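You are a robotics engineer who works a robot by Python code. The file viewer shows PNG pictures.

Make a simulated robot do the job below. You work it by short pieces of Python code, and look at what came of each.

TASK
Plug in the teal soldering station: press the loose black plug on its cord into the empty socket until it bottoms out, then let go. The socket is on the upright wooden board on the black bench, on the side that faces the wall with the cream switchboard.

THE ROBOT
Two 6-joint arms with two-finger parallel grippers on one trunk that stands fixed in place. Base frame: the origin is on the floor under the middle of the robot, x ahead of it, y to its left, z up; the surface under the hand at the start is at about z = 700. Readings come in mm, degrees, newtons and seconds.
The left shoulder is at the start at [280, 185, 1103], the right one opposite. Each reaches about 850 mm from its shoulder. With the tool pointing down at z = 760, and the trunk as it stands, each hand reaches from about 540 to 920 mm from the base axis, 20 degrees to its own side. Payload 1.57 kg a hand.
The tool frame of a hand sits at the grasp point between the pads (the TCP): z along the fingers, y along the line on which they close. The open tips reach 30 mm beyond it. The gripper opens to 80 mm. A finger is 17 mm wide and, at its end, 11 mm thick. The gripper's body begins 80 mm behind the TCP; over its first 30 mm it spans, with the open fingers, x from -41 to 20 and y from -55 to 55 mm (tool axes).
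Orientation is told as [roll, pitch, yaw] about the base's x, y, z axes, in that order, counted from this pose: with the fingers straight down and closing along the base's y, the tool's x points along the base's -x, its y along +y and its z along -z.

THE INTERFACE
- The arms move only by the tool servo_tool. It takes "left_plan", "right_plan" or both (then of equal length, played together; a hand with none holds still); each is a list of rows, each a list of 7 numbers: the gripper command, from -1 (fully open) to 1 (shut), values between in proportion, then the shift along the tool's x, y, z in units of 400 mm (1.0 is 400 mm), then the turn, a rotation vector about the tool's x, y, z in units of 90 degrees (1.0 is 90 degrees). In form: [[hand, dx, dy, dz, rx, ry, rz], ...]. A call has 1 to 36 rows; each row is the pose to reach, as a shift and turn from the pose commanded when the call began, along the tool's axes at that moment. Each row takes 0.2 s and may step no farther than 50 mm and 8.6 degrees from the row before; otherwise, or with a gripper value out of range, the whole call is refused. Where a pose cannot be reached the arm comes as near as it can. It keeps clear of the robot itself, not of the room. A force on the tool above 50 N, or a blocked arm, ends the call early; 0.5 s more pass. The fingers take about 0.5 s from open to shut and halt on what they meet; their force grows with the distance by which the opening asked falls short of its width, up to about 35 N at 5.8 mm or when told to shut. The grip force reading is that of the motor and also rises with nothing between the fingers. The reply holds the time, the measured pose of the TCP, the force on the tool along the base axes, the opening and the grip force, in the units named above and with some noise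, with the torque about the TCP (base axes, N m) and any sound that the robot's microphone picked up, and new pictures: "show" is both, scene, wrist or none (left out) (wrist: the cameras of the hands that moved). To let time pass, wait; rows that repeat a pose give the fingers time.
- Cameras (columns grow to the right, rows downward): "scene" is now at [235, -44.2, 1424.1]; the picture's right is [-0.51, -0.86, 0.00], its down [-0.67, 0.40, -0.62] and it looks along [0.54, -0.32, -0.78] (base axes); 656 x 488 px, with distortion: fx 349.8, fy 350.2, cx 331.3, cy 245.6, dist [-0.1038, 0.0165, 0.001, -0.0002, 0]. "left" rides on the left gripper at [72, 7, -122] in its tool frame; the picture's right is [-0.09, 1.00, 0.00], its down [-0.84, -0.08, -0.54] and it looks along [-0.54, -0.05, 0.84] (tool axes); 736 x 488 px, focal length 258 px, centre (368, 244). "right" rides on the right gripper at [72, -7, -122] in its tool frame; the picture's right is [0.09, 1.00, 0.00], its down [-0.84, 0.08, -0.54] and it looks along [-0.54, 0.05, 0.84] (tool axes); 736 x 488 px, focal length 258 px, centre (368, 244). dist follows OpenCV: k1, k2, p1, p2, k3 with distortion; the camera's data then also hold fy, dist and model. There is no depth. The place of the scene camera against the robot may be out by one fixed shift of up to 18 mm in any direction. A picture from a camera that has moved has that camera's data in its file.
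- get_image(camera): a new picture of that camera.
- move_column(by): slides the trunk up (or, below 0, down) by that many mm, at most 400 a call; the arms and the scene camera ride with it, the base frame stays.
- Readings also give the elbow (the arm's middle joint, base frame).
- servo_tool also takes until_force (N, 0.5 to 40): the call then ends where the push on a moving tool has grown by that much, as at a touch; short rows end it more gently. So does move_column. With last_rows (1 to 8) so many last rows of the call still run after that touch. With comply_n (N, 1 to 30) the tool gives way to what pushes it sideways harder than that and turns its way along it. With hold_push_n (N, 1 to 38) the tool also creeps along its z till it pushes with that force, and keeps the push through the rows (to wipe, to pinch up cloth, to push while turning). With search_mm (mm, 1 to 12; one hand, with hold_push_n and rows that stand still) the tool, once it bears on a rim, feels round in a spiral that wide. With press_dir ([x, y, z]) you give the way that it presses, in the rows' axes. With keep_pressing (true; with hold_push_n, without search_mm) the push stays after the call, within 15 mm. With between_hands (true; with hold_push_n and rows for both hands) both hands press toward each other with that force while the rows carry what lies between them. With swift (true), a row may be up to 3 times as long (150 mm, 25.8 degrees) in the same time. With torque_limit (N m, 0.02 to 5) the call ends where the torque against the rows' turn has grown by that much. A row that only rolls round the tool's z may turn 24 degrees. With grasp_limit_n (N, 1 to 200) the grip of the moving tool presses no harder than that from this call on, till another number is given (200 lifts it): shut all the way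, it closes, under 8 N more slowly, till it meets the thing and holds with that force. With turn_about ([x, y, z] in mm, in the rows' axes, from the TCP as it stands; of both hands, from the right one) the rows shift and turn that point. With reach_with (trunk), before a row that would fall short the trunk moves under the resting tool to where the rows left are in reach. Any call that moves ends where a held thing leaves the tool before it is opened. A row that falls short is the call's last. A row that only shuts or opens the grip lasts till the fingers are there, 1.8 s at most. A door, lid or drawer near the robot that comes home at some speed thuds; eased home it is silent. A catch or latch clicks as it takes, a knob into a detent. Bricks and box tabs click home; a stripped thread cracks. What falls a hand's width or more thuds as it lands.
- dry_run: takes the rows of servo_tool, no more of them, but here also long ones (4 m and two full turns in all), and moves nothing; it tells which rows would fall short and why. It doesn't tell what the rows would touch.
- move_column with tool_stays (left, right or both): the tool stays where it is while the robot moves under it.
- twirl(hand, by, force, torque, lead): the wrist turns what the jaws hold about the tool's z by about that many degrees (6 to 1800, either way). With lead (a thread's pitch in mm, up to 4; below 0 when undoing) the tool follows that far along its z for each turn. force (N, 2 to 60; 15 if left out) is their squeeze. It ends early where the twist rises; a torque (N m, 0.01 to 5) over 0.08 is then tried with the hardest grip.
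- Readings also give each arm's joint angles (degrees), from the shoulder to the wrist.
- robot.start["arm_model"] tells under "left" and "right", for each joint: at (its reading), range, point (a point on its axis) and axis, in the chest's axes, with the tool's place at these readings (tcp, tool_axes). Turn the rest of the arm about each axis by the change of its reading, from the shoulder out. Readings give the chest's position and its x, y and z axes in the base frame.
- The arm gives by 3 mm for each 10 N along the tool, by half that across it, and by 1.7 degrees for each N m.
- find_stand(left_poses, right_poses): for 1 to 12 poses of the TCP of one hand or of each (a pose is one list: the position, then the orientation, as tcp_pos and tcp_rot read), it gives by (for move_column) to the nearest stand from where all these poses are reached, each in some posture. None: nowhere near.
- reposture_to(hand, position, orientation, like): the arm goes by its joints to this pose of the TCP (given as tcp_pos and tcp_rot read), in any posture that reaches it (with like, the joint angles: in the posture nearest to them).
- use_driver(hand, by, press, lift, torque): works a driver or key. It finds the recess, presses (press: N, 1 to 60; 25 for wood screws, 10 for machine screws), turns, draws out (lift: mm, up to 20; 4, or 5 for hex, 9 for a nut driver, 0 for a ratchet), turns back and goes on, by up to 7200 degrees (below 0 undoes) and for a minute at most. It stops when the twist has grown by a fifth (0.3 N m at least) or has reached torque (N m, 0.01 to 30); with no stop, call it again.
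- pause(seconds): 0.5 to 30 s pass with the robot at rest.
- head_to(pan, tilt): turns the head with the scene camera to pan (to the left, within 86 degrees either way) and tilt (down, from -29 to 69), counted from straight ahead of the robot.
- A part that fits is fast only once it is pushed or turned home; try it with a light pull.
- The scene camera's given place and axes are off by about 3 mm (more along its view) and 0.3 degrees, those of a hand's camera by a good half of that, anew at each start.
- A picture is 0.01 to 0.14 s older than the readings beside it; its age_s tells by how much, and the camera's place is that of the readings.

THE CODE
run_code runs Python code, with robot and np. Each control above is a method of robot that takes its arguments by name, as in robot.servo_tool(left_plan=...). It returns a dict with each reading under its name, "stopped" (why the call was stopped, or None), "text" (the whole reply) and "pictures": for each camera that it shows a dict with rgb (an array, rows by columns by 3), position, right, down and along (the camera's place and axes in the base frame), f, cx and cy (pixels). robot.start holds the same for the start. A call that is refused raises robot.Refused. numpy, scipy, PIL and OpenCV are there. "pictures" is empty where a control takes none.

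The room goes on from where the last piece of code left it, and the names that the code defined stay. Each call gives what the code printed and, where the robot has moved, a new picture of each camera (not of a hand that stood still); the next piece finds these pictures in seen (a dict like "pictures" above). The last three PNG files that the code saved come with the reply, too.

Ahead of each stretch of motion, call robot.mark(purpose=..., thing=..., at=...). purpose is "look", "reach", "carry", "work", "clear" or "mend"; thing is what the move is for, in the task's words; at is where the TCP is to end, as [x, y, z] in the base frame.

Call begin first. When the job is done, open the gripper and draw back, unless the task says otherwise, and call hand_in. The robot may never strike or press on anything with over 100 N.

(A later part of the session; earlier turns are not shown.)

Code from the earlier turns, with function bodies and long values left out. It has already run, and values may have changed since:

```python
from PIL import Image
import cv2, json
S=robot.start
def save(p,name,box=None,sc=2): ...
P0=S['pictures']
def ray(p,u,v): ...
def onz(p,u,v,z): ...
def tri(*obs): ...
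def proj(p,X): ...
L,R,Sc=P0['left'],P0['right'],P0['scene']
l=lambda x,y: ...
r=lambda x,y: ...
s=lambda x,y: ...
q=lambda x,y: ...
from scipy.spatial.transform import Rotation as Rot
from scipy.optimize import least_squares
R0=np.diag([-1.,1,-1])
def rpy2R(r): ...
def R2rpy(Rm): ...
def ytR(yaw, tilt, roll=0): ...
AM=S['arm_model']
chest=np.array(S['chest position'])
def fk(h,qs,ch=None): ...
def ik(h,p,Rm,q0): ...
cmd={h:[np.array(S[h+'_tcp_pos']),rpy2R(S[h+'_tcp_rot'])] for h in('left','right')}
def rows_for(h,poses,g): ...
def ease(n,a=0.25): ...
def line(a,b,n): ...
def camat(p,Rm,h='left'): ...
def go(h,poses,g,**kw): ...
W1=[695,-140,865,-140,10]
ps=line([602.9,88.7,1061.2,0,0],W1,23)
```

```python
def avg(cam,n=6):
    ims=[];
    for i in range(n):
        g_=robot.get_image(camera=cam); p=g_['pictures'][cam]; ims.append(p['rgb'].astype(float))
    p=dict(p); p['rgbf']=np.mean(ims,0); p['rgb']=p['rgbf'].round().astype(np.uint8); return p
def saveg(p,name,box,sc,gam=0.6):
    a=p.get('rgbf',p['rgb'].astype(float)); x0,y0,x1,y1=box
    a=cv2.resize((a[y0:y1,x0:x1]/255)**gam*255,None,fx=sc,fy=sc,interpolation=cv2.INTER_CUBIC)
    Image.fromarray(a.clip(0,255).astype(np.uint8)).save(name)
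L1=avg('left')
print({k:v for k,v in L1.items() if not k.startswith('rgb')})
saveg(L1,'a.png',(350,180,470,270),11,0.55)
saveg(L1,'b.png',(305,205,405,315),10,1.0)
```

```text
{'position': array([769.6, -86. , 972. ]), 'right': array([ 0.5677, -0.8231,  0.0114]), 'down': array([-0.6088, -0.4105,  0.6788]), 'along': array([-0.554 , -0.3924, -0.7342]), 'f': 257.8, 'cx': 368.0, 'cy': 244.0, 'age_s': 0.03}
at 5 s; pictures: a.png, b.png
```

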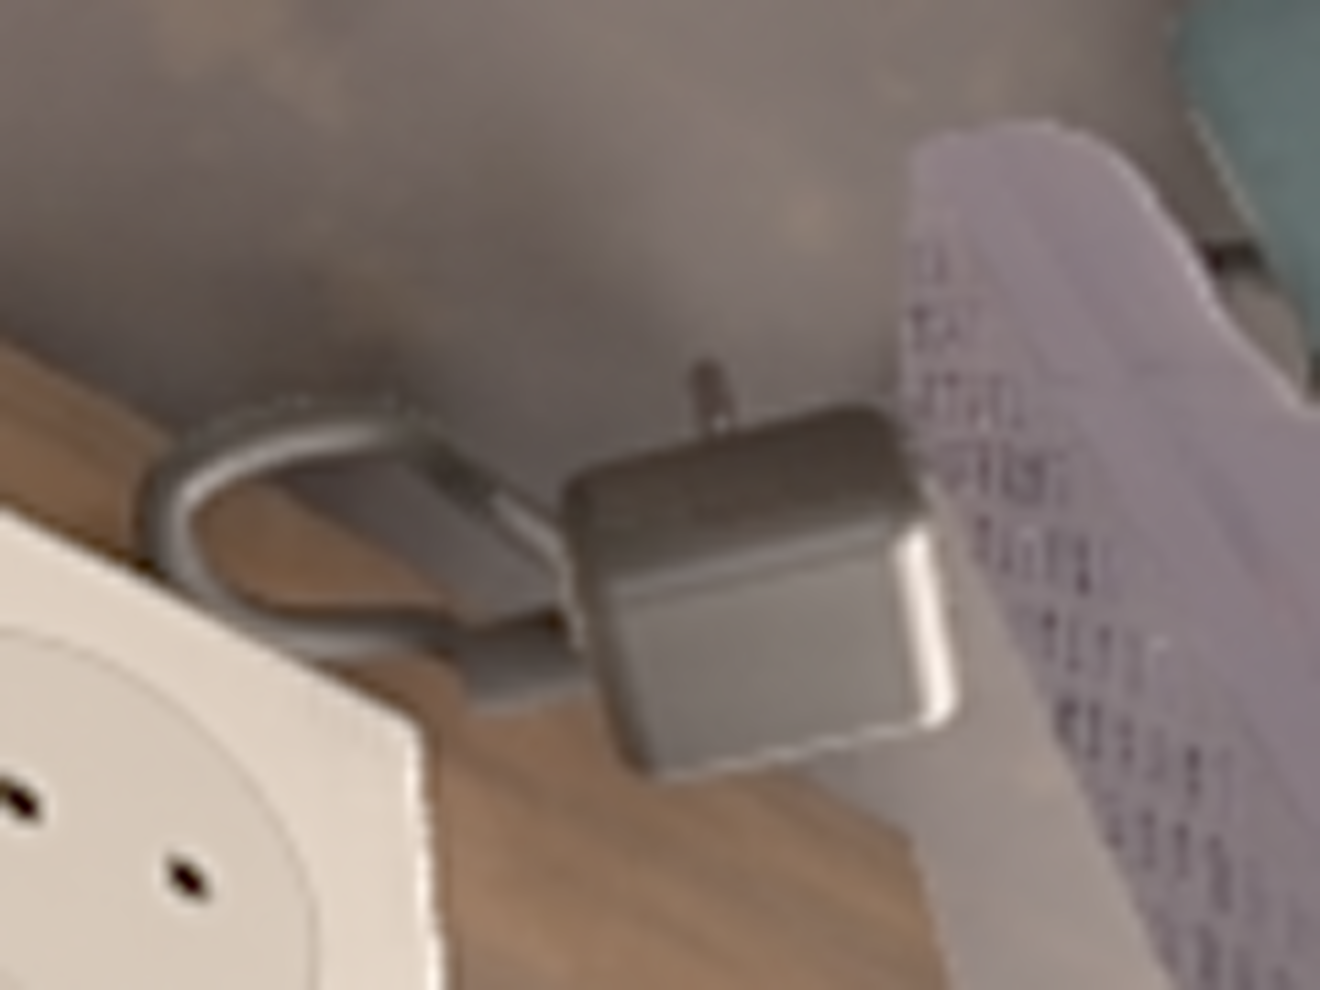

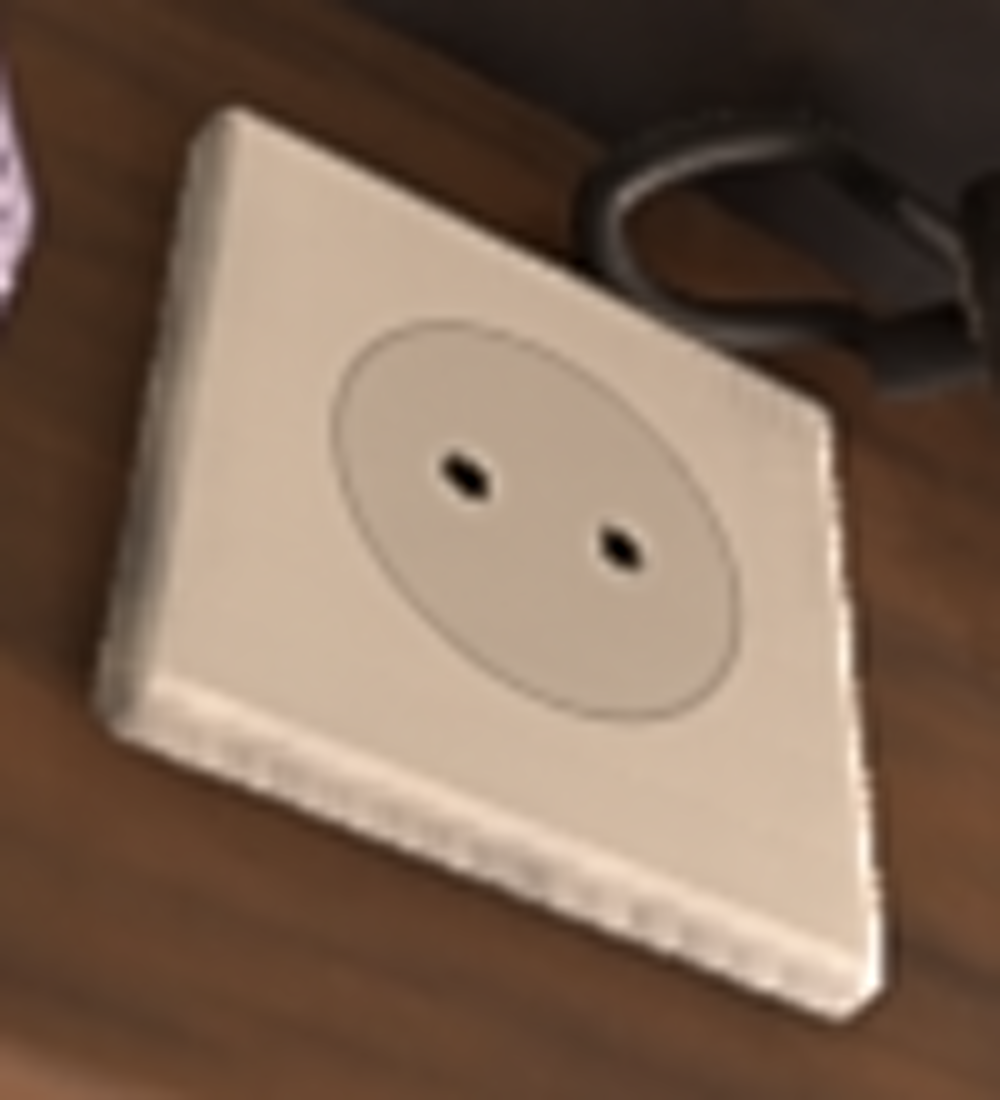

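```python
a1=lambda x,y:(L1,350+x/11,180+y/11); b1=lambda x,y:(L1,305+x/10,205+y/10)
print('corner -c-b',tri(q(435,425),a1(955,718)))
print('corner -c+b',tri(q(660,530),a1(925,510)))
def onx(p,u,v,x):
    o,d=ray(p,u,v); return o+d*(x-o[0])/d[0]
for z in (735,740,745):
    print(z,[onz(*a1(*c),z).round(1).tolist() for c in [(600,585),(925,510),(958,718),(645,782)]])
print('pin tip',onz(*a1(707,365),700))
for z in (715,719,722): print('bottom',z,onz(*a1(563,470),z).round(1),onz(*a1(885,398),z).round(1))
print('board base',onz(*a1(0,335),700),onz(*a1(420,590),700),onz(*a1(905,832),700))
print('plate top corners',tri(q(205,345),b1(880,975)),tri(q(890,285),b1(150,685)))
for x in (604,606,608):
    print(x,[onx(*b1(*c),x).round(1).tolist() for c in [(237,103),(833,410),(882,975),(150,680),(466,476),(620,548)]])
print('station',tri(l(700,460),(L1,479,219)),tri(l(728,648),(L1,605,161)),tri(l(517,612),(L1,609,232)),tri(l(458,408),(L1,514,268)))
saveg(seen['scene'],'a.png',(340,20,480,230),6,0.8)
saveg(seen['scene'],'b.png',(150,90,290,280),6,0.8)
saveg(Sc,'c.png',(0,50,160,300),5,0.8)
```

```text
corner -c-b (array([ 638.5, -285.4,  737.6]), [1.2, 1.2])
corner -c+b (array([ 657.5, -262.6,  735.2]), [1.1, 1.1])
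735 [[630.1, -239.2, 735.0], [657.8, -261.3, 735.0], [637.8, -286.3, 735.0], [609.8, -263.1, 735.0]]
740 [[633.0, -235.9, 740.0], [660.2, -257.6, 740.0], [640.5, -282.1, 740.0], [613.2, -259.4, 740.0]]
745 [[636.0, -232.7, 745.0], [662.5, -253.9, 745.0], [643.3, -277.8, 745.0], [616.5, -255.7, 745.0]]
pin tip [ 642.73840433 -250.23232573  700.        ]
bottom 715 [ 629.3 -237.3  715. ] [ 657.6 -260.9  715. ]
bottom 719 [ 631.4 -235.   719. ] [ 659.3 -258.1  719. ]
bottom 722 [ 633.1 -233.2  722. ] [ 660.6 -256.1  722. ]
board base [ 599.65197323 -179.00364572  700.        ] [ 596.12699464 -243.46982746  700.        ] [ 598.82533107 -325.16798586  700.        ]
plate top corners (array([ 605.8, -232.3,  823.9]), [1.2, 1.2]) (array([ 606.5, -150.3,  825. ]), [0.5, 0.5])
604 [[604.0, -150.0, 737.4], [604.0, -234.3, 737.5], [604.0, -233.2, 821.4], [604.0, -150.9, 821.9], [604.0, -182.0, 778.8], [604.0, -201.6, 778.7]]
606 [[606.0, -149.2, 740.2], [606.0, -232.5, 740.3], [606.0, -231.4, 823.2], [606.0, -150.1, 823.7], [606.0, -180.8, 781.1], [606.0, -200.2, 781.1]]
608 [[608.0, -148.4, 743.0], [608.0, -230.7, 743.1], [608.0, -229.7, 825.0], [608.0, -149.3, 825.5], [608.0, -179.6, 783.4], [608.0, -198.8, 783.4]]
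station (array([ 704.4, -269.6,  764.6]), [0.6, 0.6]) (array([ 804.9, -305.2,  767.7]), [0.8, 0.8]) (array([ 771.2, -391.2,  771.2]), [0.8, 0.8]) (array([ 675. , -376.6,  753.9]), [2.3, 2.3])
at 5 s; pictures: a.png, b.png, c.png
```

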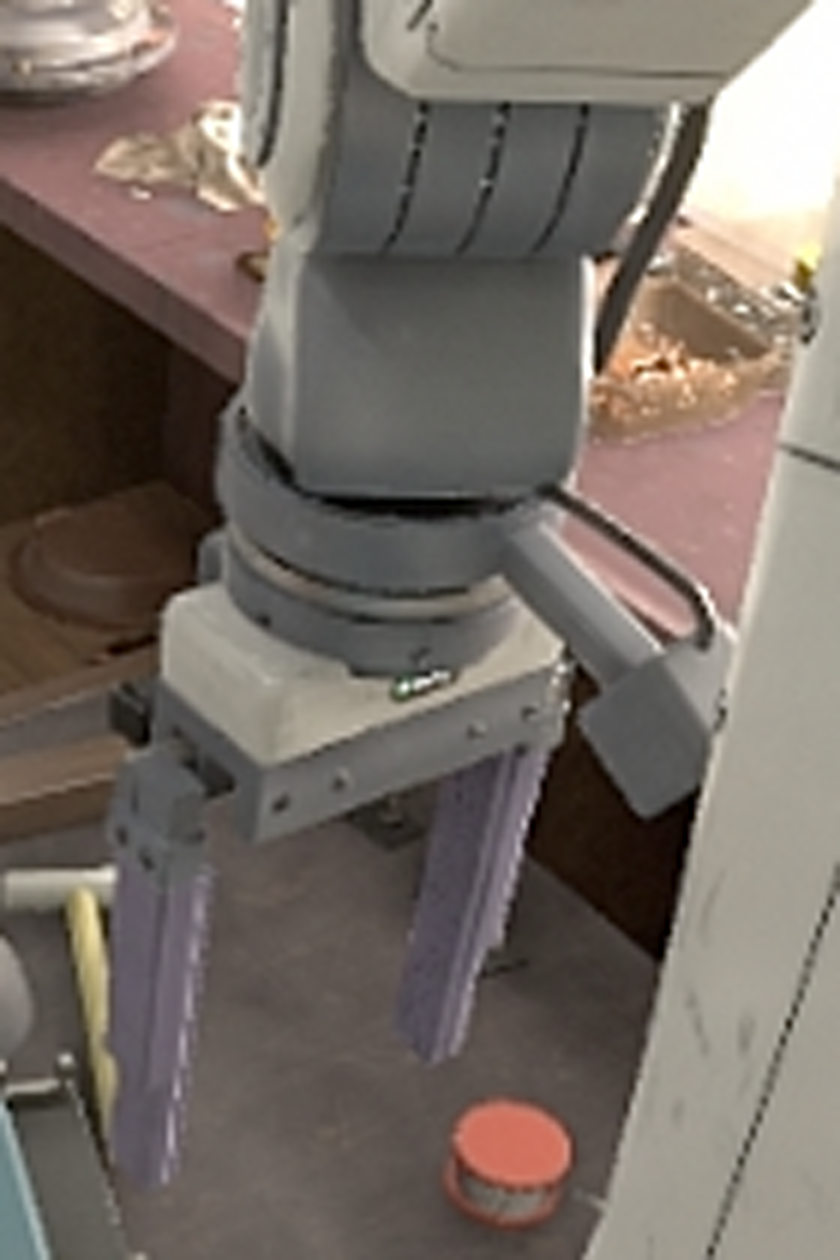

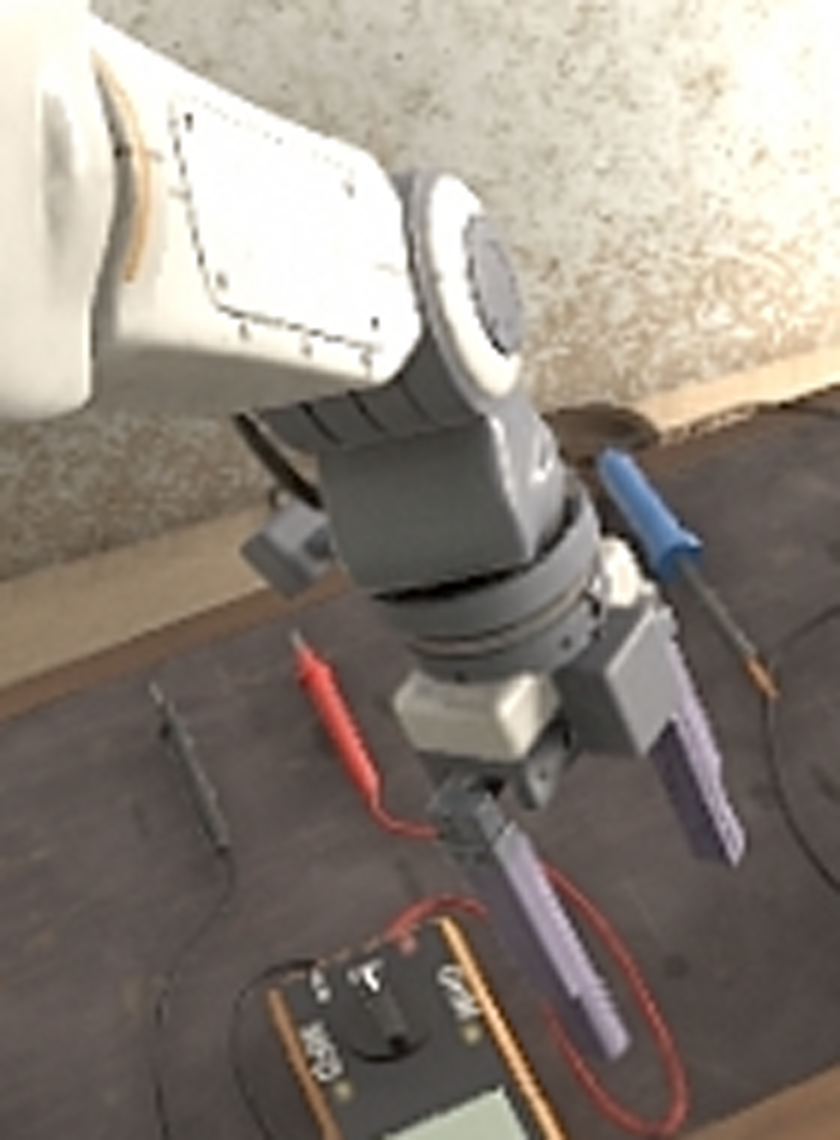

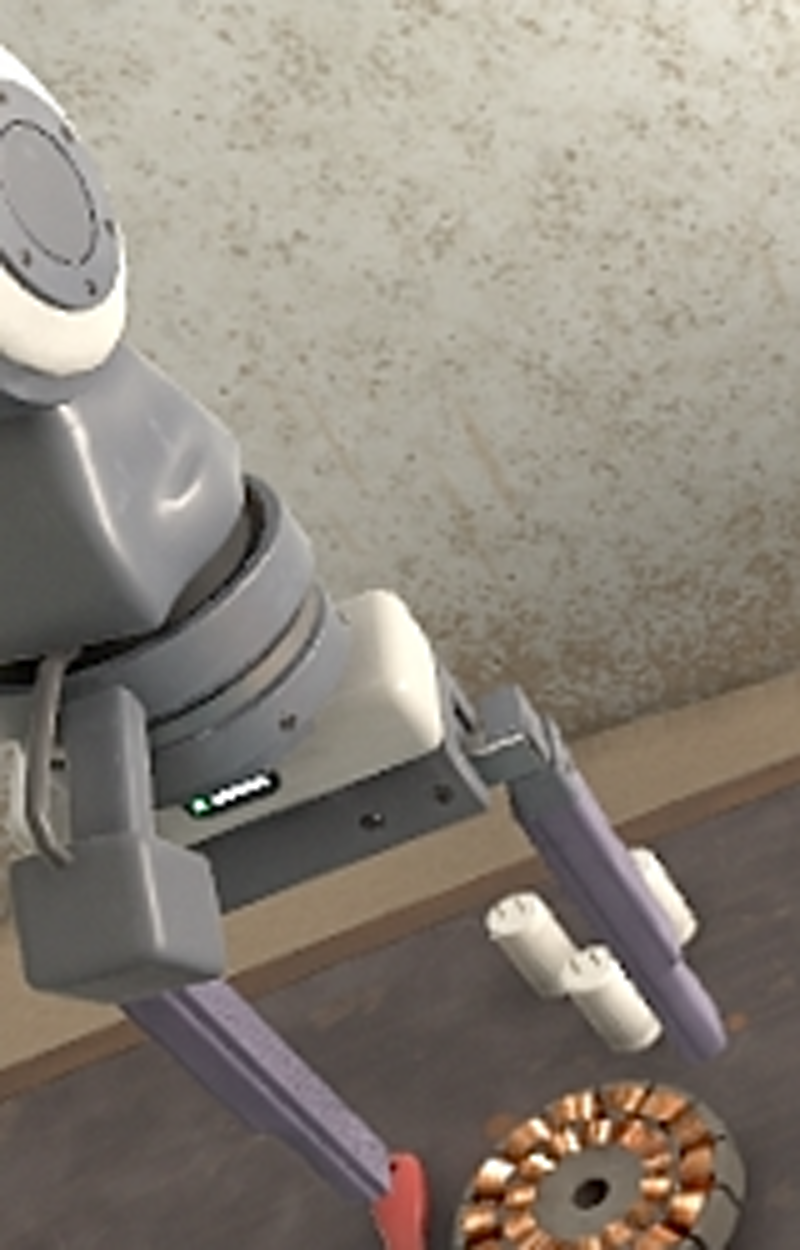

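```python
def boxpts(x0,x1,y0,y1,z0,z1,st=4):
    g_=np.meshgrid(*[np.linspace(a,b,max(2,int(abs(b-a)/st)+1)) for a,b in((x0,x1),(y0,y1),(z0,z1))]);return np.stack([a.ravel() for a in g_],1)
def handpts(w):
    return {'fing':np.vstack([boxpts(-8.5,8.5,s_*w/2,s_*(w/2+11),0,30) for s_ in(1,-1)]+[boxpts(-10,10,s_*w/2,s_*(w/2+15),-80,0) for s_ in(1,-1)]),
     'body':np.vstack([boxpts(-41,20,-55,55,-110,-80),boxpts(-42,42,-42,42,-225,-110,8)]),'cam':boxpts(55,100,-25,25,-155,-108,6)}
def dbox(P,c,yaw,half):
    Q=(P-np.array(c))@Rot.from_euler('z',yaw,degrees=True).as_matrix(); d=np.abs(Q)-np.array(half)
    return (np.linalg.norm(np.maximum(d,0),axis=1)+np.minimum(d.max(1),0)).min()
OB={'board':([575,200,780],0,[22.5,530,80]),'plate':([602,-190.5,782],0,[5,42,42]),'stn':([735,-325.5,737],-20.5,[55,49,38])}
def clear(poses,w):
    out={}
    for i,(p,Q) in enumerate(poses):
        for k,P in handpts(w[i] if np.ndim(w) else w).items():
            Pw=P@Q.T+p
            for o,b in OB.items():
                d=dbox(Pw,*b)
                if d<out.get((k,o),(1e9,))[0]: out[(k,o)]=(round(float(d),1),i)
    return {k:v for k,v in out.items() if v[0]<40}
from math import comb
def bez(pts,u):
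    n=len(pts)-1; return sum(comb(n,i)*u**i*(1-u)**(n-i)*np.array(p,float) for i,p in enumerate(pts))
def bpath(pts,n,a=0.25): return [(bez(pts,u)[:3],ytR(*bez(pts,u)[3:])) for u in ease(n,a)]
sl=37
Rg=ytR(-39,-sl); patch=np.array([636.2,-259.5,732]); G=patch-22*Rg[:,2]; PG=G-55*Rg[:,2]
print(Rg[:,2],G,PG)
Rf=ytR(0,-(90-sl)); F=np.array([606.5+13,-190.3,781.5])-22*Rf[:,2]
for nm,p,Q in(('G',G,Rg),('PG',PG,Rg),('F',F,Rf),('PF',F+[32,0,0],Rf),('back',F-50*Rf[:,2],Rf)):
    qq,e=ik('right',p,Q,[15,60,0,70,0,80,0]);print(nm,p.round(1),qq,e,fk('right',qq)[2][[3,4,5]].round().tolist(),clear([(p,Q)],48))
n=17
pr=bpath([[521.6,-317.5,1052.5,0,0],[690,-310,985,-25,-22],list(PG)+[-39,-sl]],n)
gr=-1+0.8*np.clip(np.arange(1,n+1)/10,0,1)
print(clear(pr,40*(1-gr)))
W2=[682,-75,835,-115,25]
pl=line(W1,W2,n); print(clear(pl,80))
from scipy.spatial import cKDTree
allp=lambda w:np.vstack(list(handpts(w).values()))
def hh(a,wa,b,wb): return cKDTree(allp(wa)@a[1].T+a[0]).query(allp(wb)@b[1].T+b[0])[0].min().round()
print([hh(a,80,b,60) for a,b in zip(pl,pr)][::2], hh(pl[-1],80,(F,Rf),48))
print(robot.dry_run(left_plan=rows_for('left',pl,-1),right_plan=rows_for('right',pr,gr))['text'])
print(proj(camat(*pl[-1]),[[606,-190,781],[640,-190,781],[636,-260,730]]))
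```

```text
[-0.46769811  0.37873447 -0.79863551] [ 646.48935853 -267.83215825  749.56998122] [ 672.21275484 -288.66255386  793.49493427]
G [ 646.5 -267.8  749.6] [19.6 73.3  0.  76.9 12.7 65.8 10.4] 0.0 [[586.0, -294.0, 1164.0], [659.0, -320.0, 1101.0], [752.0, -353.0, 929.0]] {('fing', 'board'): (7.7, 0), ('fing', 'plate'): (36.5, 0), ('fing', 'stn'): (4.8, 0), ('body', 'board'): (39.4, 0), ('body', 'stn'): (13.8, 0)}
PG [ 672.2 -288.7  793.5] [20.8 70.8  0.  70.5 11.2 74.6 11.7] 0.0 [[581.0, -299.0, 1178.0], [662.0, -330.0, 1128.0], [777.0, -374.0, 973.0]] {('fing', 'board'): (33.4, 0), ('fing', 'stn'): (7.2, 0)}
F [ 637.1 -190.3  794.7] [ 0.6 78.   0.  63.9 -0.5 91.1 -0.4] 0.0 [[609.0, -188.0, 1137.0], [694.0, -189.0, 1086.0], [817.0, -191.0, 930.0]] {('fing', 'board'): (10.5, 0), ('fing', 'plate'): (1.0, 0)}
PF [ 669.1 -190.3  794.7] [  0.5  84.2   0.   48.6  -0.4 100.3  -0.4] 0.0 [[611.0, -188.0, 1102.0], [703.0, -189.0, 1064.0], [849.0, -190.0, 930.0]] {('fing', 'plate'): (33.0, 0), ('fing', 'stn'): (39.7, 0)}
back [ 677.  -190.3  824.8] [  0.5  81.1   0.   48.8  -0.4 103.1  -0.4] 0.0 [[610.0, -188.0, 1120.0], [705.0, -189.0, 1087.0], [857.0, -190.0, 960.0]] {}
{('fing', 'board'): (33.4, 16), ('fing', 'stn'): (7.2, 16)}
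{('fing', 'board'): (29.7, 16)}
[np.float64(180.0), np.float64(163.0), np.float64(142.0), np.float64(135.0), np.float64(128.0), np.float64(134.0), np.float64(129.0), np.float64(134.0), np.float64(137.0)] 21.0
every row is in reach
[[357.66991066 266.17271549]
 [385.03361779 257.86415673]
 [402.59283787 246.91640425]]
at 5 s; pictures: scene
```

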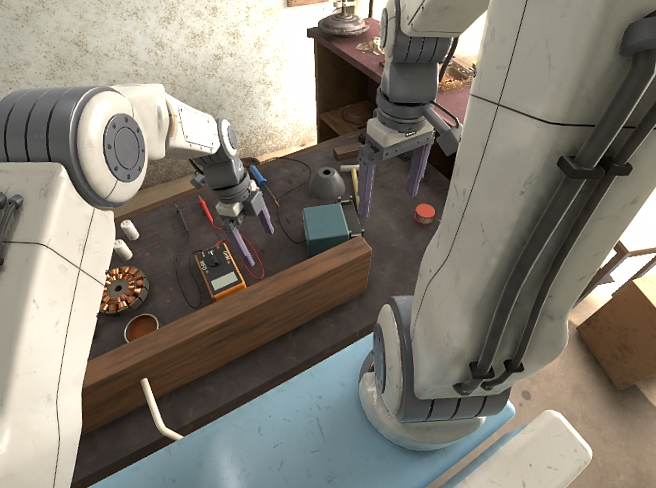

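```python
sl=35
Rg=ytR(-39,-sl); G=patch-22*Rg[:,2]; PG=G-45*Rg[:,2]+[0,0,8]
n=16
pr=bpath([[521.6,-317.5,1052.5,0,0],[690,-310,985,-25,-22],list(PG)+[-39,-sl]],n)
gr=-1+0.8*np.clip(np.arange(1,n+1)/8,0,1)
W2=[682,-62,835,-115,25]; pl=line(W1,W2,n)
print(clear(pr,40*(1-gr)),clear(pl,80),clear([(G,Rg)],48))
robot.mark(purpose='reach',thing='loose black plug',at=G.round().tolist())
r2=robot.servo_tool(left_plan=rows_for('left',pl,-1),right_plan=rows_for('right',pr,gr)); print(r2['text'])
if r2['stopped'] is None: cmd['left']=list(pl[-1]);cmd['right']=list(pr[-1])
print(cmd['right'][0],R2rpy(cmd['right'][1]))
L2=avg('left',8);R2=avg('right',8)
saveg(L2,'a.png',(320,200,450,310),10,0.6)
u,v=proj(R2,patch)[0].astype(int);print(u,v)
saveg(R2,'b.png',(u-70,v-60,u+70,v+60),9,0.55)
```

```text
{('fing', 'board'): (27.8, 15), ('fing', 'stn'): (13.7, 15)} {('fing', 'board'): (29.7, 15)} {('fing', 'board'): (7.7, 0), ('fing', 'plate'): (36.6, 0), ('fing', 'stn'): (7.1, 0), ('body', 'board'): (36.8, 0), ('body', 'stn'): (17.0, 0), ('cam', 'board'): (38.2, 0)}
time_s: 8.7
left_tcp_pos: [680.9, -62.0, 835.2]
left_tcp_rot: [-0.2, -25.0, -115.3]
left_contact_force: [0.1, 0.4, 0.5]
left_wrist_torque: [0.01, 0.02, 0.0]
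left_width: 80.1
left_grasp_force: 0.1
left_joint angles: [-20.1, 54.0, 0.0, 94.0, 39.2, 41.6, -127.2]
left_elbow: [550.8, 89.4, 1267.6]
right_tcp_pos: [664.1, -281.0, 795.6]
right_tcp_rot: [-0.1, 34.8, -38.9]
right_contact_force: [0.4, -0.3, -0.2]
right_wrist_torque: [0.01, -0.04, 0.0]
right_width: 47.8
right_grasp_force: 0.0
right_joint angles: [20.1, 67.4, 0.0, 76.7, 11.2, 69.6, 11.6]
right_elbow: [579.7, -294.3, 1197.5]
left joints allow a turn about the tool's z of: [40.0, -300.0]
right joints allow a turn about the tool's z of: [160.0, -180.0]
trunk travel left (down, up): [-698.0, 292.0]
chest position: [280.2, 0.1, 1103.7]
chest axes: [[1.0, 0.0, -0.0001], [0.0, 1.0, 0.0], [0.0001, 0.0, 1.0]]
head pan, tilt: [-30.5, 51.4]
[ 666.06542494 -283.68454426  794.88318697] [-6.36110936e-15  3.50000000e+01 -3.90000000e+01]
368 195
at 9 s; pictures: scene, right, left, a.png, b.png
```

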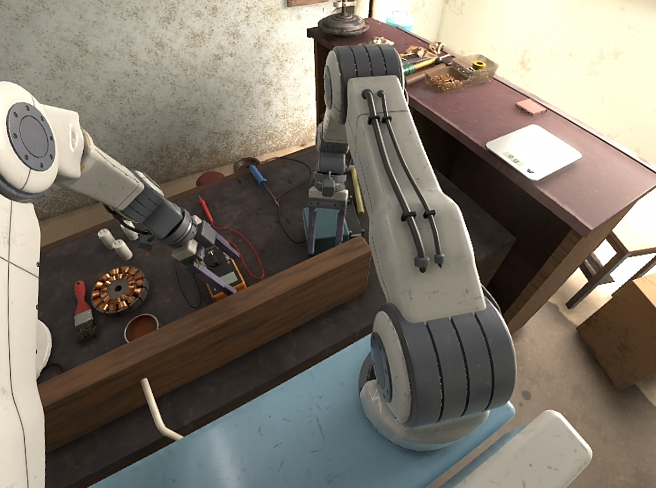

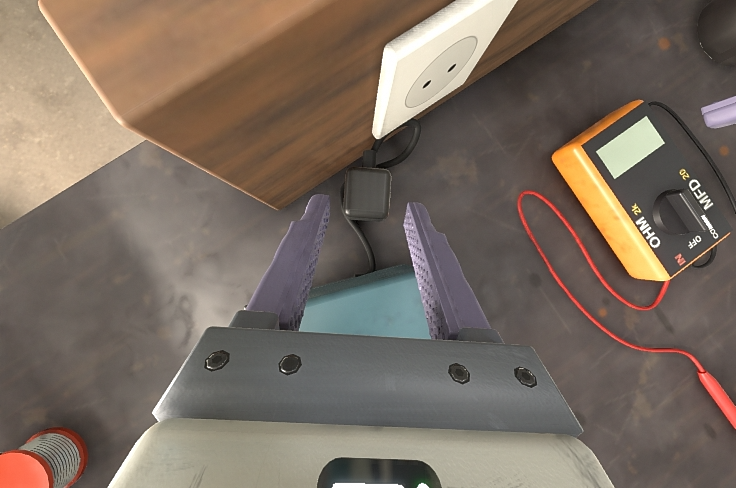

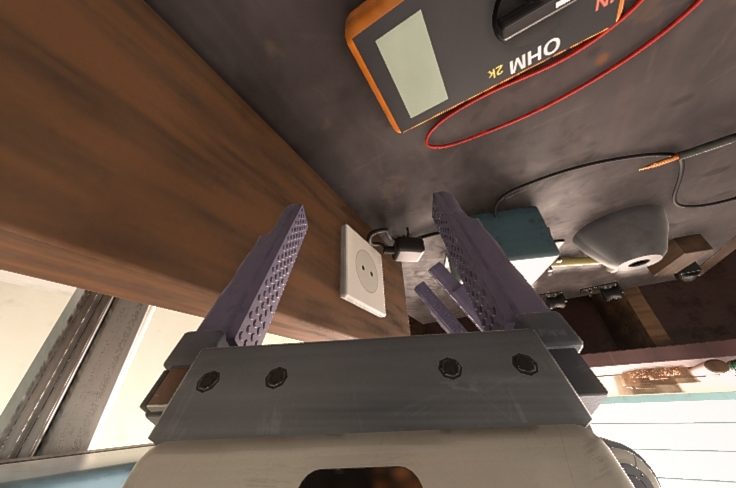

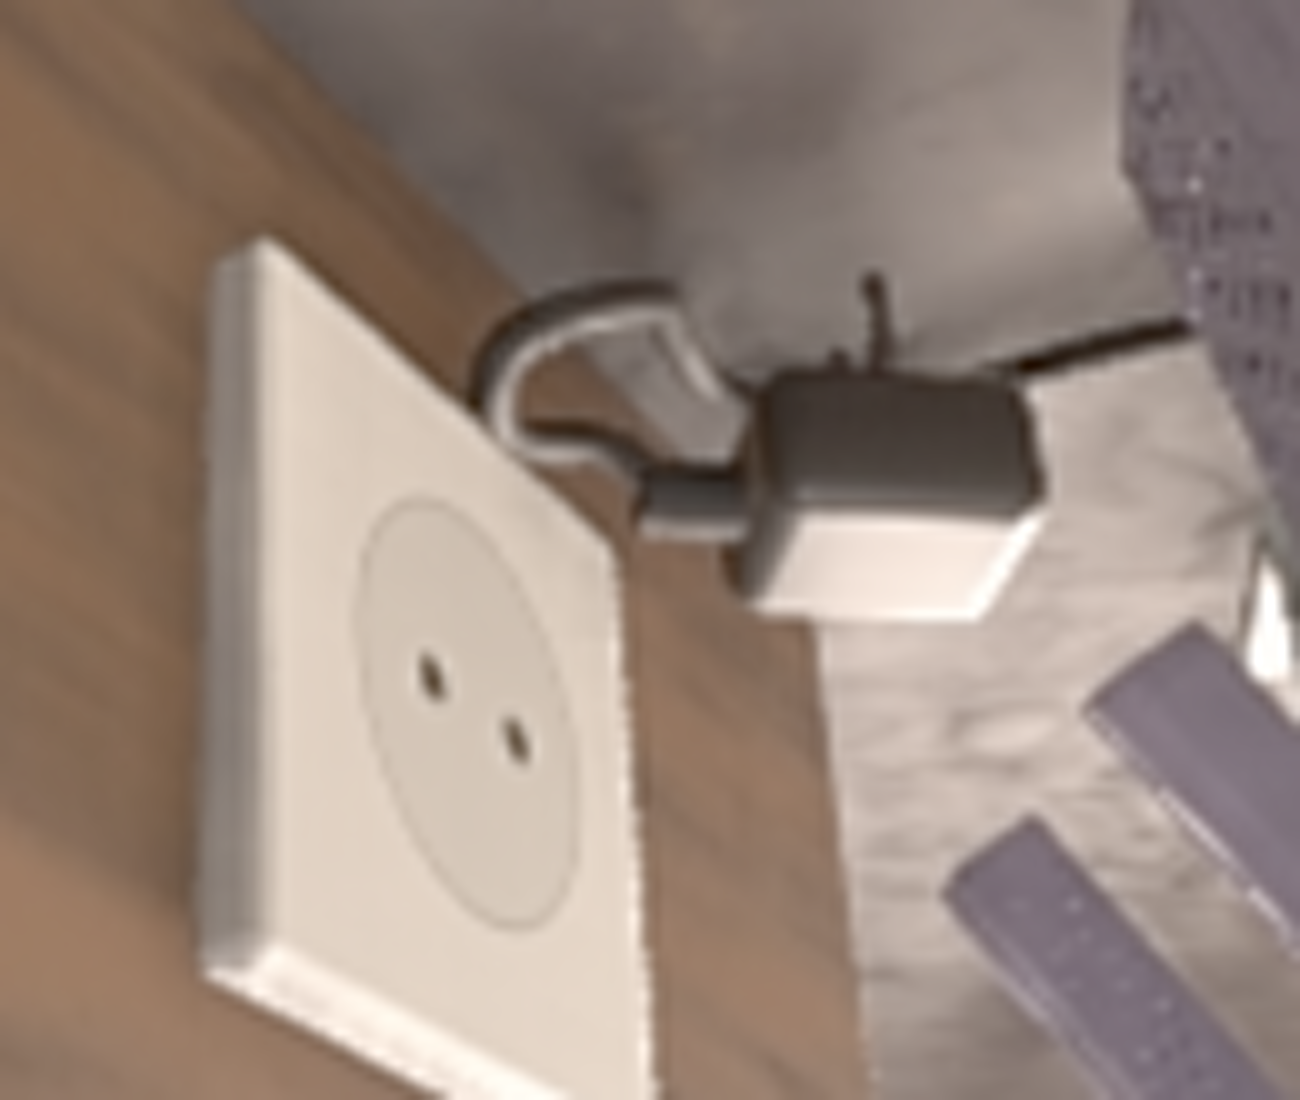

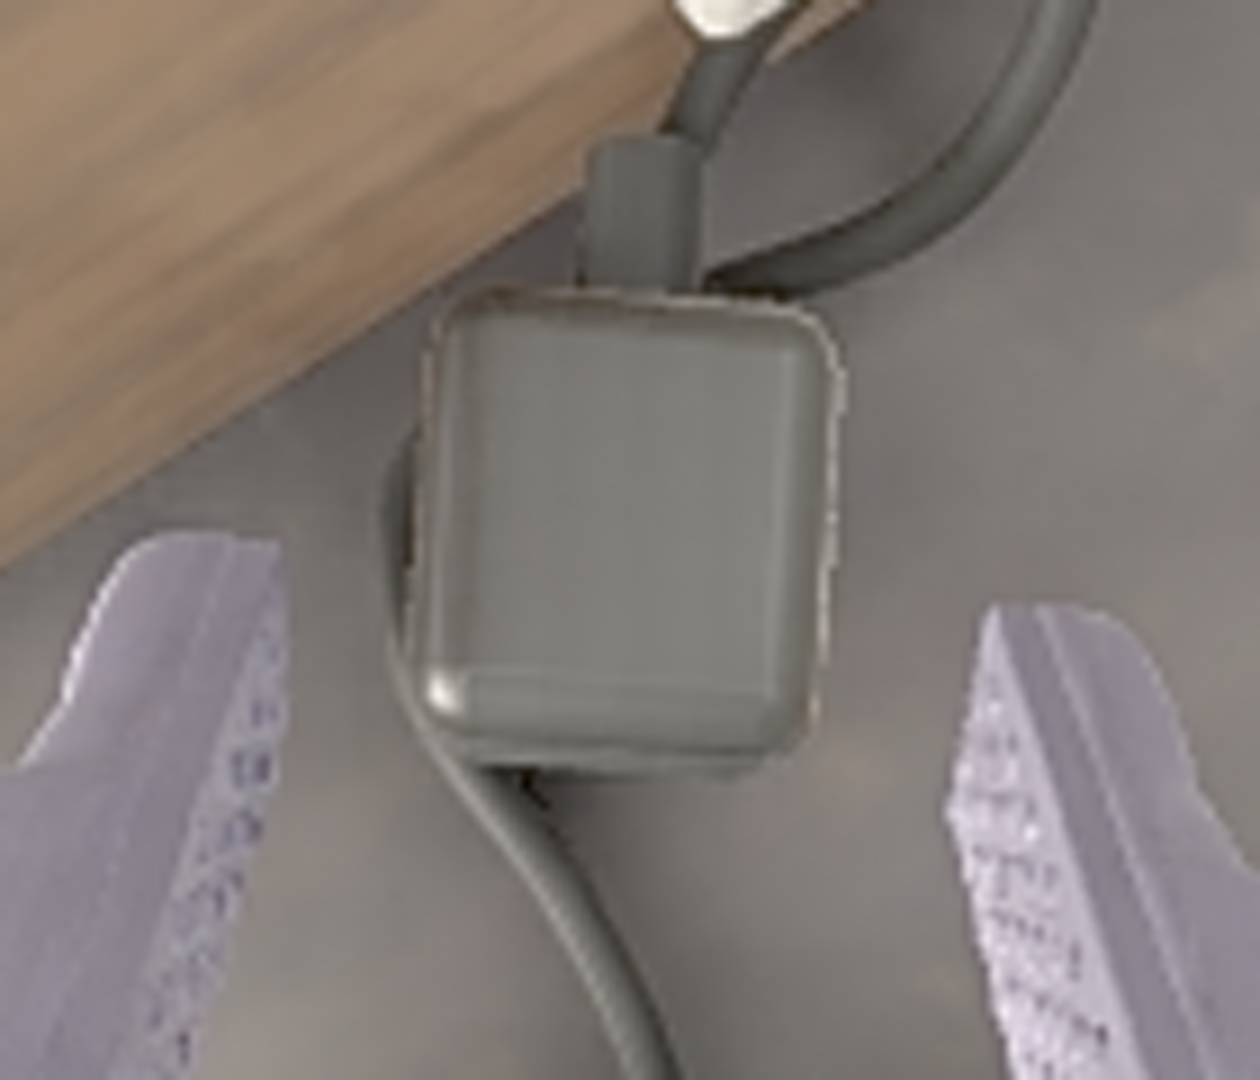

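```python
g_=robot.get_image(camera='right');print(g_['text'][:900]);print(g_.keys())
print(R2['position'],g_['pictures']['right']['position'],seen['right']['position'],camat(*cmd['right'],'right')['position'])
print(L2['position'],camat(*cmd['left'],'left')['position'])
def blob(p,u,v,rad=5):
    a=p['rgbf'].mean(2);u=int(u);v=int(v);w=a[v-rad:v+rad+1,u-rad:u+rad+1];bg=np.percentile(w,70)
    m=np.clip(bg*0.9-w,0,None);yy,xx=np.mgrid[v-rad:v+rad+1,u-rad:u+rad+1]
    return (p,(m*xx).sum()/m.sum()+.5,(m*yy).sum()/m.sum()+.5)
hA=[blob(L1,351.6,252.6),blob(L2,363.2,267.7,4),blob(R2,451,68,7)]
hB=[blob(L1,367,259.8),blob(L2,371.6,274.1,4),blob(R2,427,84,7)]
print([h[1:] for h in hA+hB])
print(tri(*hA),tri(*hB)); print(tri(*hA[1:]),tri(*hB[1:])); print(tri(*hA[:2]),tri(*hB[:2]))
r2z=lambda x,y:(R2,298+x/9,135+y/9); l2z=lambda x,y:(L2,320+x/10,200+y/10)
print('pin tip',tri(a1(707,362),l2z(872,274)), onz(*l2z(872,276),700),onz(*l2z(838,355),700))
print('top centre',tri(r2z(628,520),l2z(893,565),a1(782,648)))
for z in(734,):
    E=[onz(*r2z(*c),z) for c in [(425,380),(405,670),(846,400),(821,700),(500,284),(770,298),(480,748),(740,762)]]
    print(np.round(E,1))
    for i in range(0,8,2): d=E[i+1]-E[i];print(np.degrees(np.arctan2(d[1],d[0])))
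    bb=np.array([.629,.777,0]);cc=np.array([.777,-.629,0])
    print([round((e-patch)@bb,1) for e in E[:4]],[round((e-patch)@cc,1) for e in E[4:]])
def overlay(p,name,box,sc,pts,gam=.6):
    saveg(p,name,box,sc,gam);im=cv2.imread(name)
    for u,v in proj(p,pts): cv2.circle(im,(int((u-box[0])*sc),int((v-box[1])*sc)),2,(0,255,0),-1)
    cv2.imwrite(name,im)
def edges(x0,x1,y0,y1,z0,z1):
    P=boxpts(x0,x1,y0,y1,z0,z1,1.5);m=sum((np.isclose(P[:,i],a)|np.isclose(P[:,i],b)).astype(int) for i,(a,b) in enumerate(((x0,x1),(y0,y1),(z0,z1))));return P[m>=2]
Rp=Rot.from_euler('z',-39,degrees=True).as_matrix()
M=np.vstack([edges(-19,19,-17,17,719,739)]+[edges(0,0,s_*9.5,s_*9.5,700,719) for s_ in(1,-1)])@Rp.T+[636.2,-259.5,0]
Fm=np.vstack([edges(-8.5,8.5,s_*24,s_*24,0,30) for s_ in(1,-1)])@cmd['right'][1].T+cmd['right'][0]
overlay(L2,'a.png',(370,215,460,305),12,np.vstack([M,Fm]));overlay(R2,'b.png',(298,135,438,255),9,np.vstack([M,Fm]));overlay(L1,'c.png',(380,200,450,260),14,M)
```

```text
taken
dict_keys(['stopped', 'text', 'taken', 'pictures'])
[ 667.6 -293.9  936.5] [ 667.6 -293.9  936.5] [ 667.6 -293.9  936.5] [ 670.17906108 -294.4789066   938.16545991]
[736.4  40.9 914.4] [738.61444754  41.19032236 913.18990793]
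[(np.float64(351.63877735301634), np.float64(252.71889814482432)), (np.float64(363.22838608656747), np.float64(267.84839503411246)), (np.float64(451.9137469313579), np.float64(68.08423843517839)), (np.float64(367.0268783970541), np.float64(259.9593280731888)), (np.float64(371.6631096211019), np.float64(274.09919033461955)), (np.float64(426.90805060394865), np.float64(84.29398704767189))]
(array([ 607.7, -180.1,  783.5]), [0.3, 0.3, 0.2]) (array([ 607.7, -199.2,  783.5]), [0.3, 0.2, 0.2])
(array([ 607.6, -180.4,  783.6]), [0.1, 0.1]) (array([ 607.6, -199.5,  783.7]), [0.1, 0.1])
(array([ 608.3, -179.5,  784.1]), [0.1, 0.1]) (array([ 608.2, -198.6,  784. ]), [0.1, 0.1])
pin tip (array([ 641.8, -251.2,  698. ]), [0.3, 0.3]) [ 642.123961   -249.22279961  700.        ] [ 629.97347898 -265.18611265  700.        ]
top centre (array([ 635.9, -259.8,  739.5]), [0.5, 0.8, 1.1])
[[ 614.3 -266.7  734. ]
 [ 634.5 -282.6  734. ]
 [ 636.4 -236.8  734. ]
 [ 657.1 -253.8  734. ]
 [ 610.9 -256.5  734. ]
 [ 625.2 -237.3  734. ]
 [ 643.8 -281.   734. ]
 [ 657.6 -262.9  734. ]]
-38.20589657651535
-39.39090172501592
53.49731309839624
52.81389248531765
[np.float64(-19.4), np.float64(-19.0), np.float64(17.8), np.float64(17.6)] [np.float64(-21.5), np.float64(-22.6), np.float64(19.5), np.float64(18.7)]
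at 9 s; pictures: a.png, b.png, c.png
```

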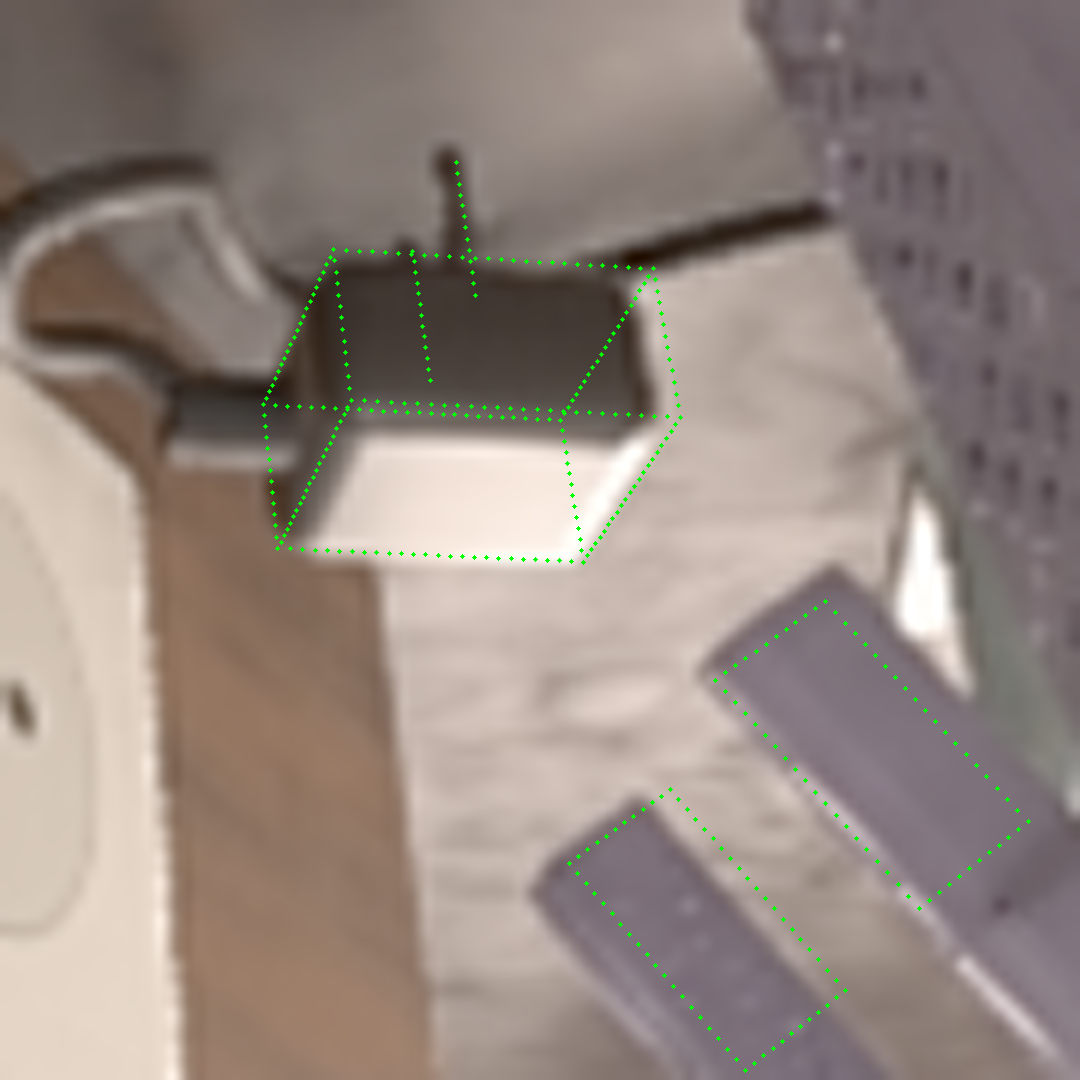

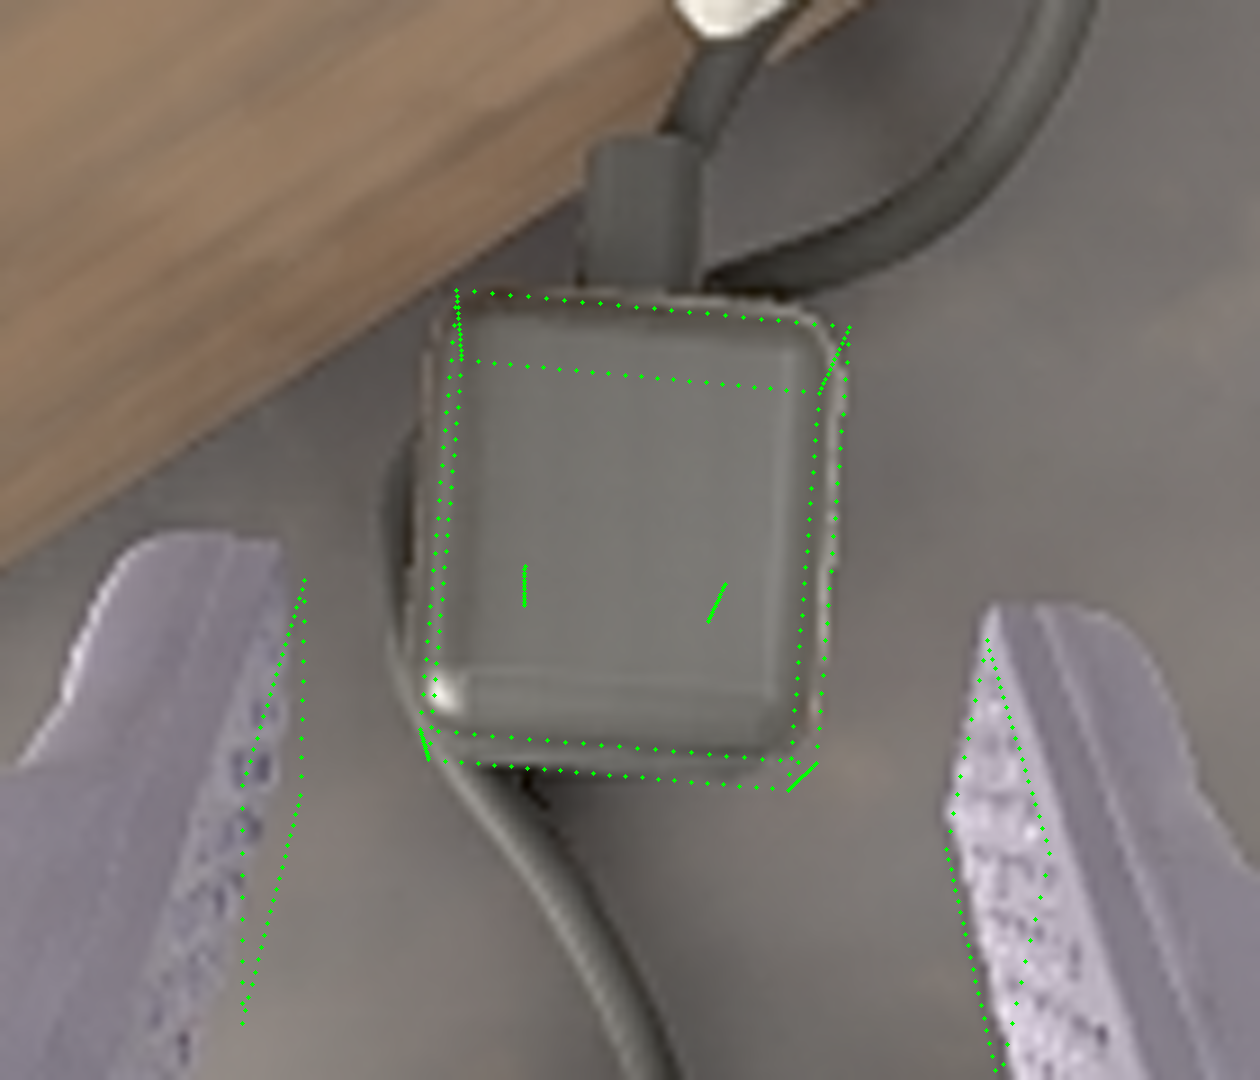

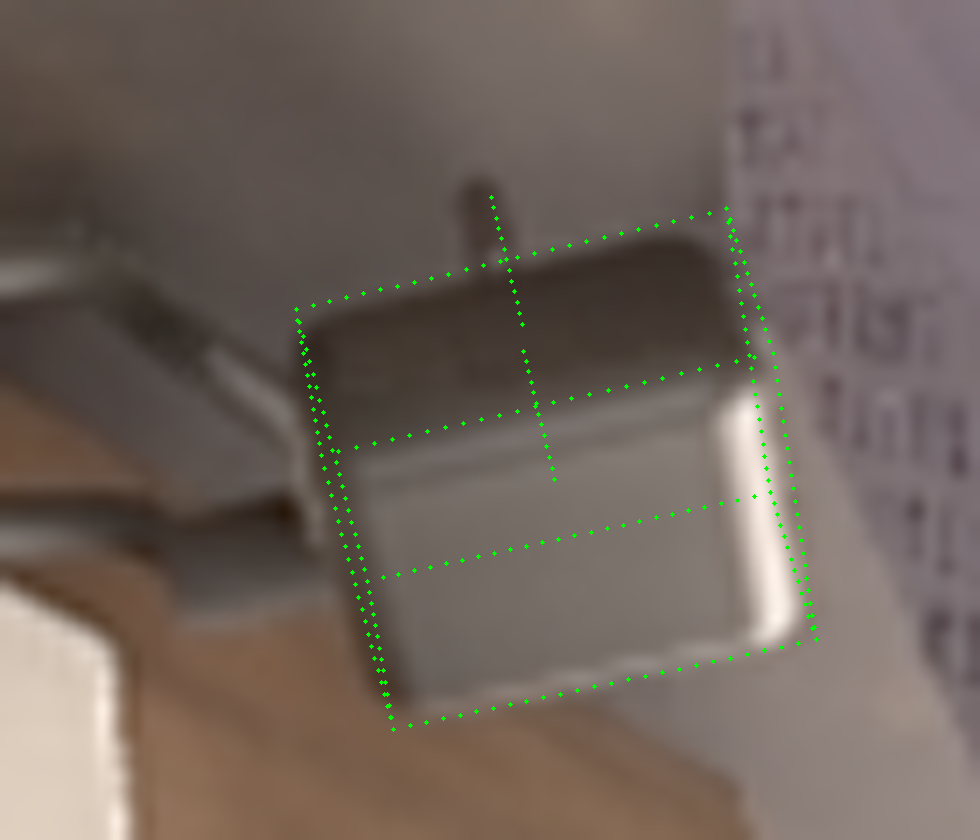

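```python
def camR(p): return np.stack([p['right'],p['down'],p['along']],1)
Rmount=rpy2R([0,0,0]).T@camR(R); tmount=np.array([72.5,-7.3,-121.8])
def tcpcam(p):
    Q=Rot.from_matrix(camR(p)@Rmount.T).as_matrix(); return np.array(p['position'])-Q@tmount,Q
t_,Q_=tcpcam(R2);print(t_,R2rpy(Q_))
print((proj(R2,np.array([[8.5,-24,30],[8.5,24,30],[-8.5,24,30]])@Q_.T+t_)-[298,135])*9)
cmd['right']=[t_,cmd['right'][1]]
patch=np.array([635.4,-259.6,733.2]);Rg=ytR(-38.2,-35);G=patch-22*Rg[:,2]
pr=bpath([list(t_)+[-39,-35],list(G-18*Rg[:,2]+[0,0,2])+[-38.2,-35],list(G)+[-38.2,-35]],6,0.35)
print(clear(pr,48),G)
robot.mark(purpose='reach',thing='loose black plug',at=G.round().tolist())
r3=go('right',pr+[pr[-1]]*2,[-0.2]*7+[1])
R3=avg('right',6);L3=avg('left',6);t_,Q_=tcpcam(R3);print(t_,R2rpy(Q_))
saveg(L3,'a.png',(370,215,460,305),12,0.6);saveg(R3,'b.png',(298,155,438,275),9,0.55)
```

```text
[ 664.33502635 -282.3402483   795.07690398] [ -0.16988441  34.724434   -38.94201622]
[[304.91451555 551.02954168]
 [987.12315478 610.3741289 ]
 [947.01679264 821.05020496]]
{('fing', 'board'): (7.2, 5), ('fing', 'plate'): (35.2, 5), ('fing', 'stn'): (8.6, 4), ('body', 'board'): (37.0, 5), ('body', 'stn'): (18.2, 5), ('cam', 'board'): (38.8, 5)} [ 645.31647792 -267.40349864  751.22134497]
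time_s: 10.9
left_tcp_pos: [680.8, -62.0, 835.2]
left_tcp_rot: [-0.2, -25.0, -115.3]
left_contact_force: [-0.1, 0.2, -0.4]
left_mean force: [-0.05, -0.04, 0.06]
left_wrist_torque: [-0.02, -0.02, -0.01]
left_width: 80.1
left_grasp_force: 0.2
left_joint angles: [-20.1, 54.0, 0.0, 94.0, 39.2, 41.6, -127.1]
left_elbow: [550.8, 89.4, 1267.6]
right_tcp_pos: [646.7, -268.1, 750.7]
right_tcp_rot: [-0.1, 34.7, -38.4]
right_contact_force: [-0.2, 0.3, 1.8]
right_mean force: [0.04, -0.22, 0.31]
right_wrist_torque: [-0.01, 0.03, 0.02]
right_width: 34.9
right_grasp_force: 35.1
right_joint angles: [19.1, 71.3, 0.0, 79.9, 12.2, 62.7, 10.3]
right_elbow: [586.0, -288.7, 1175.0]
right joints allow a turn about the tool's z of: [160.0, -180.0]
trunk travel left (down, up): [-698.0, 292.0]
chest position: [280.2, 0.1, 1103.7]
chest axes: [[1.0, 0.0, -0.0001], [0.0, 1.0, 0.0], [0.0001, 0.0, 1.0]]
head pan, tilt: [-30.5, 51.4]
[ 647.05301313 -266.92285011  751.6075264 ] [ -0.05956229  34.83662694 -38.3634872 ]
at 11 s; pictures: scene, right, a.png, b.png
```

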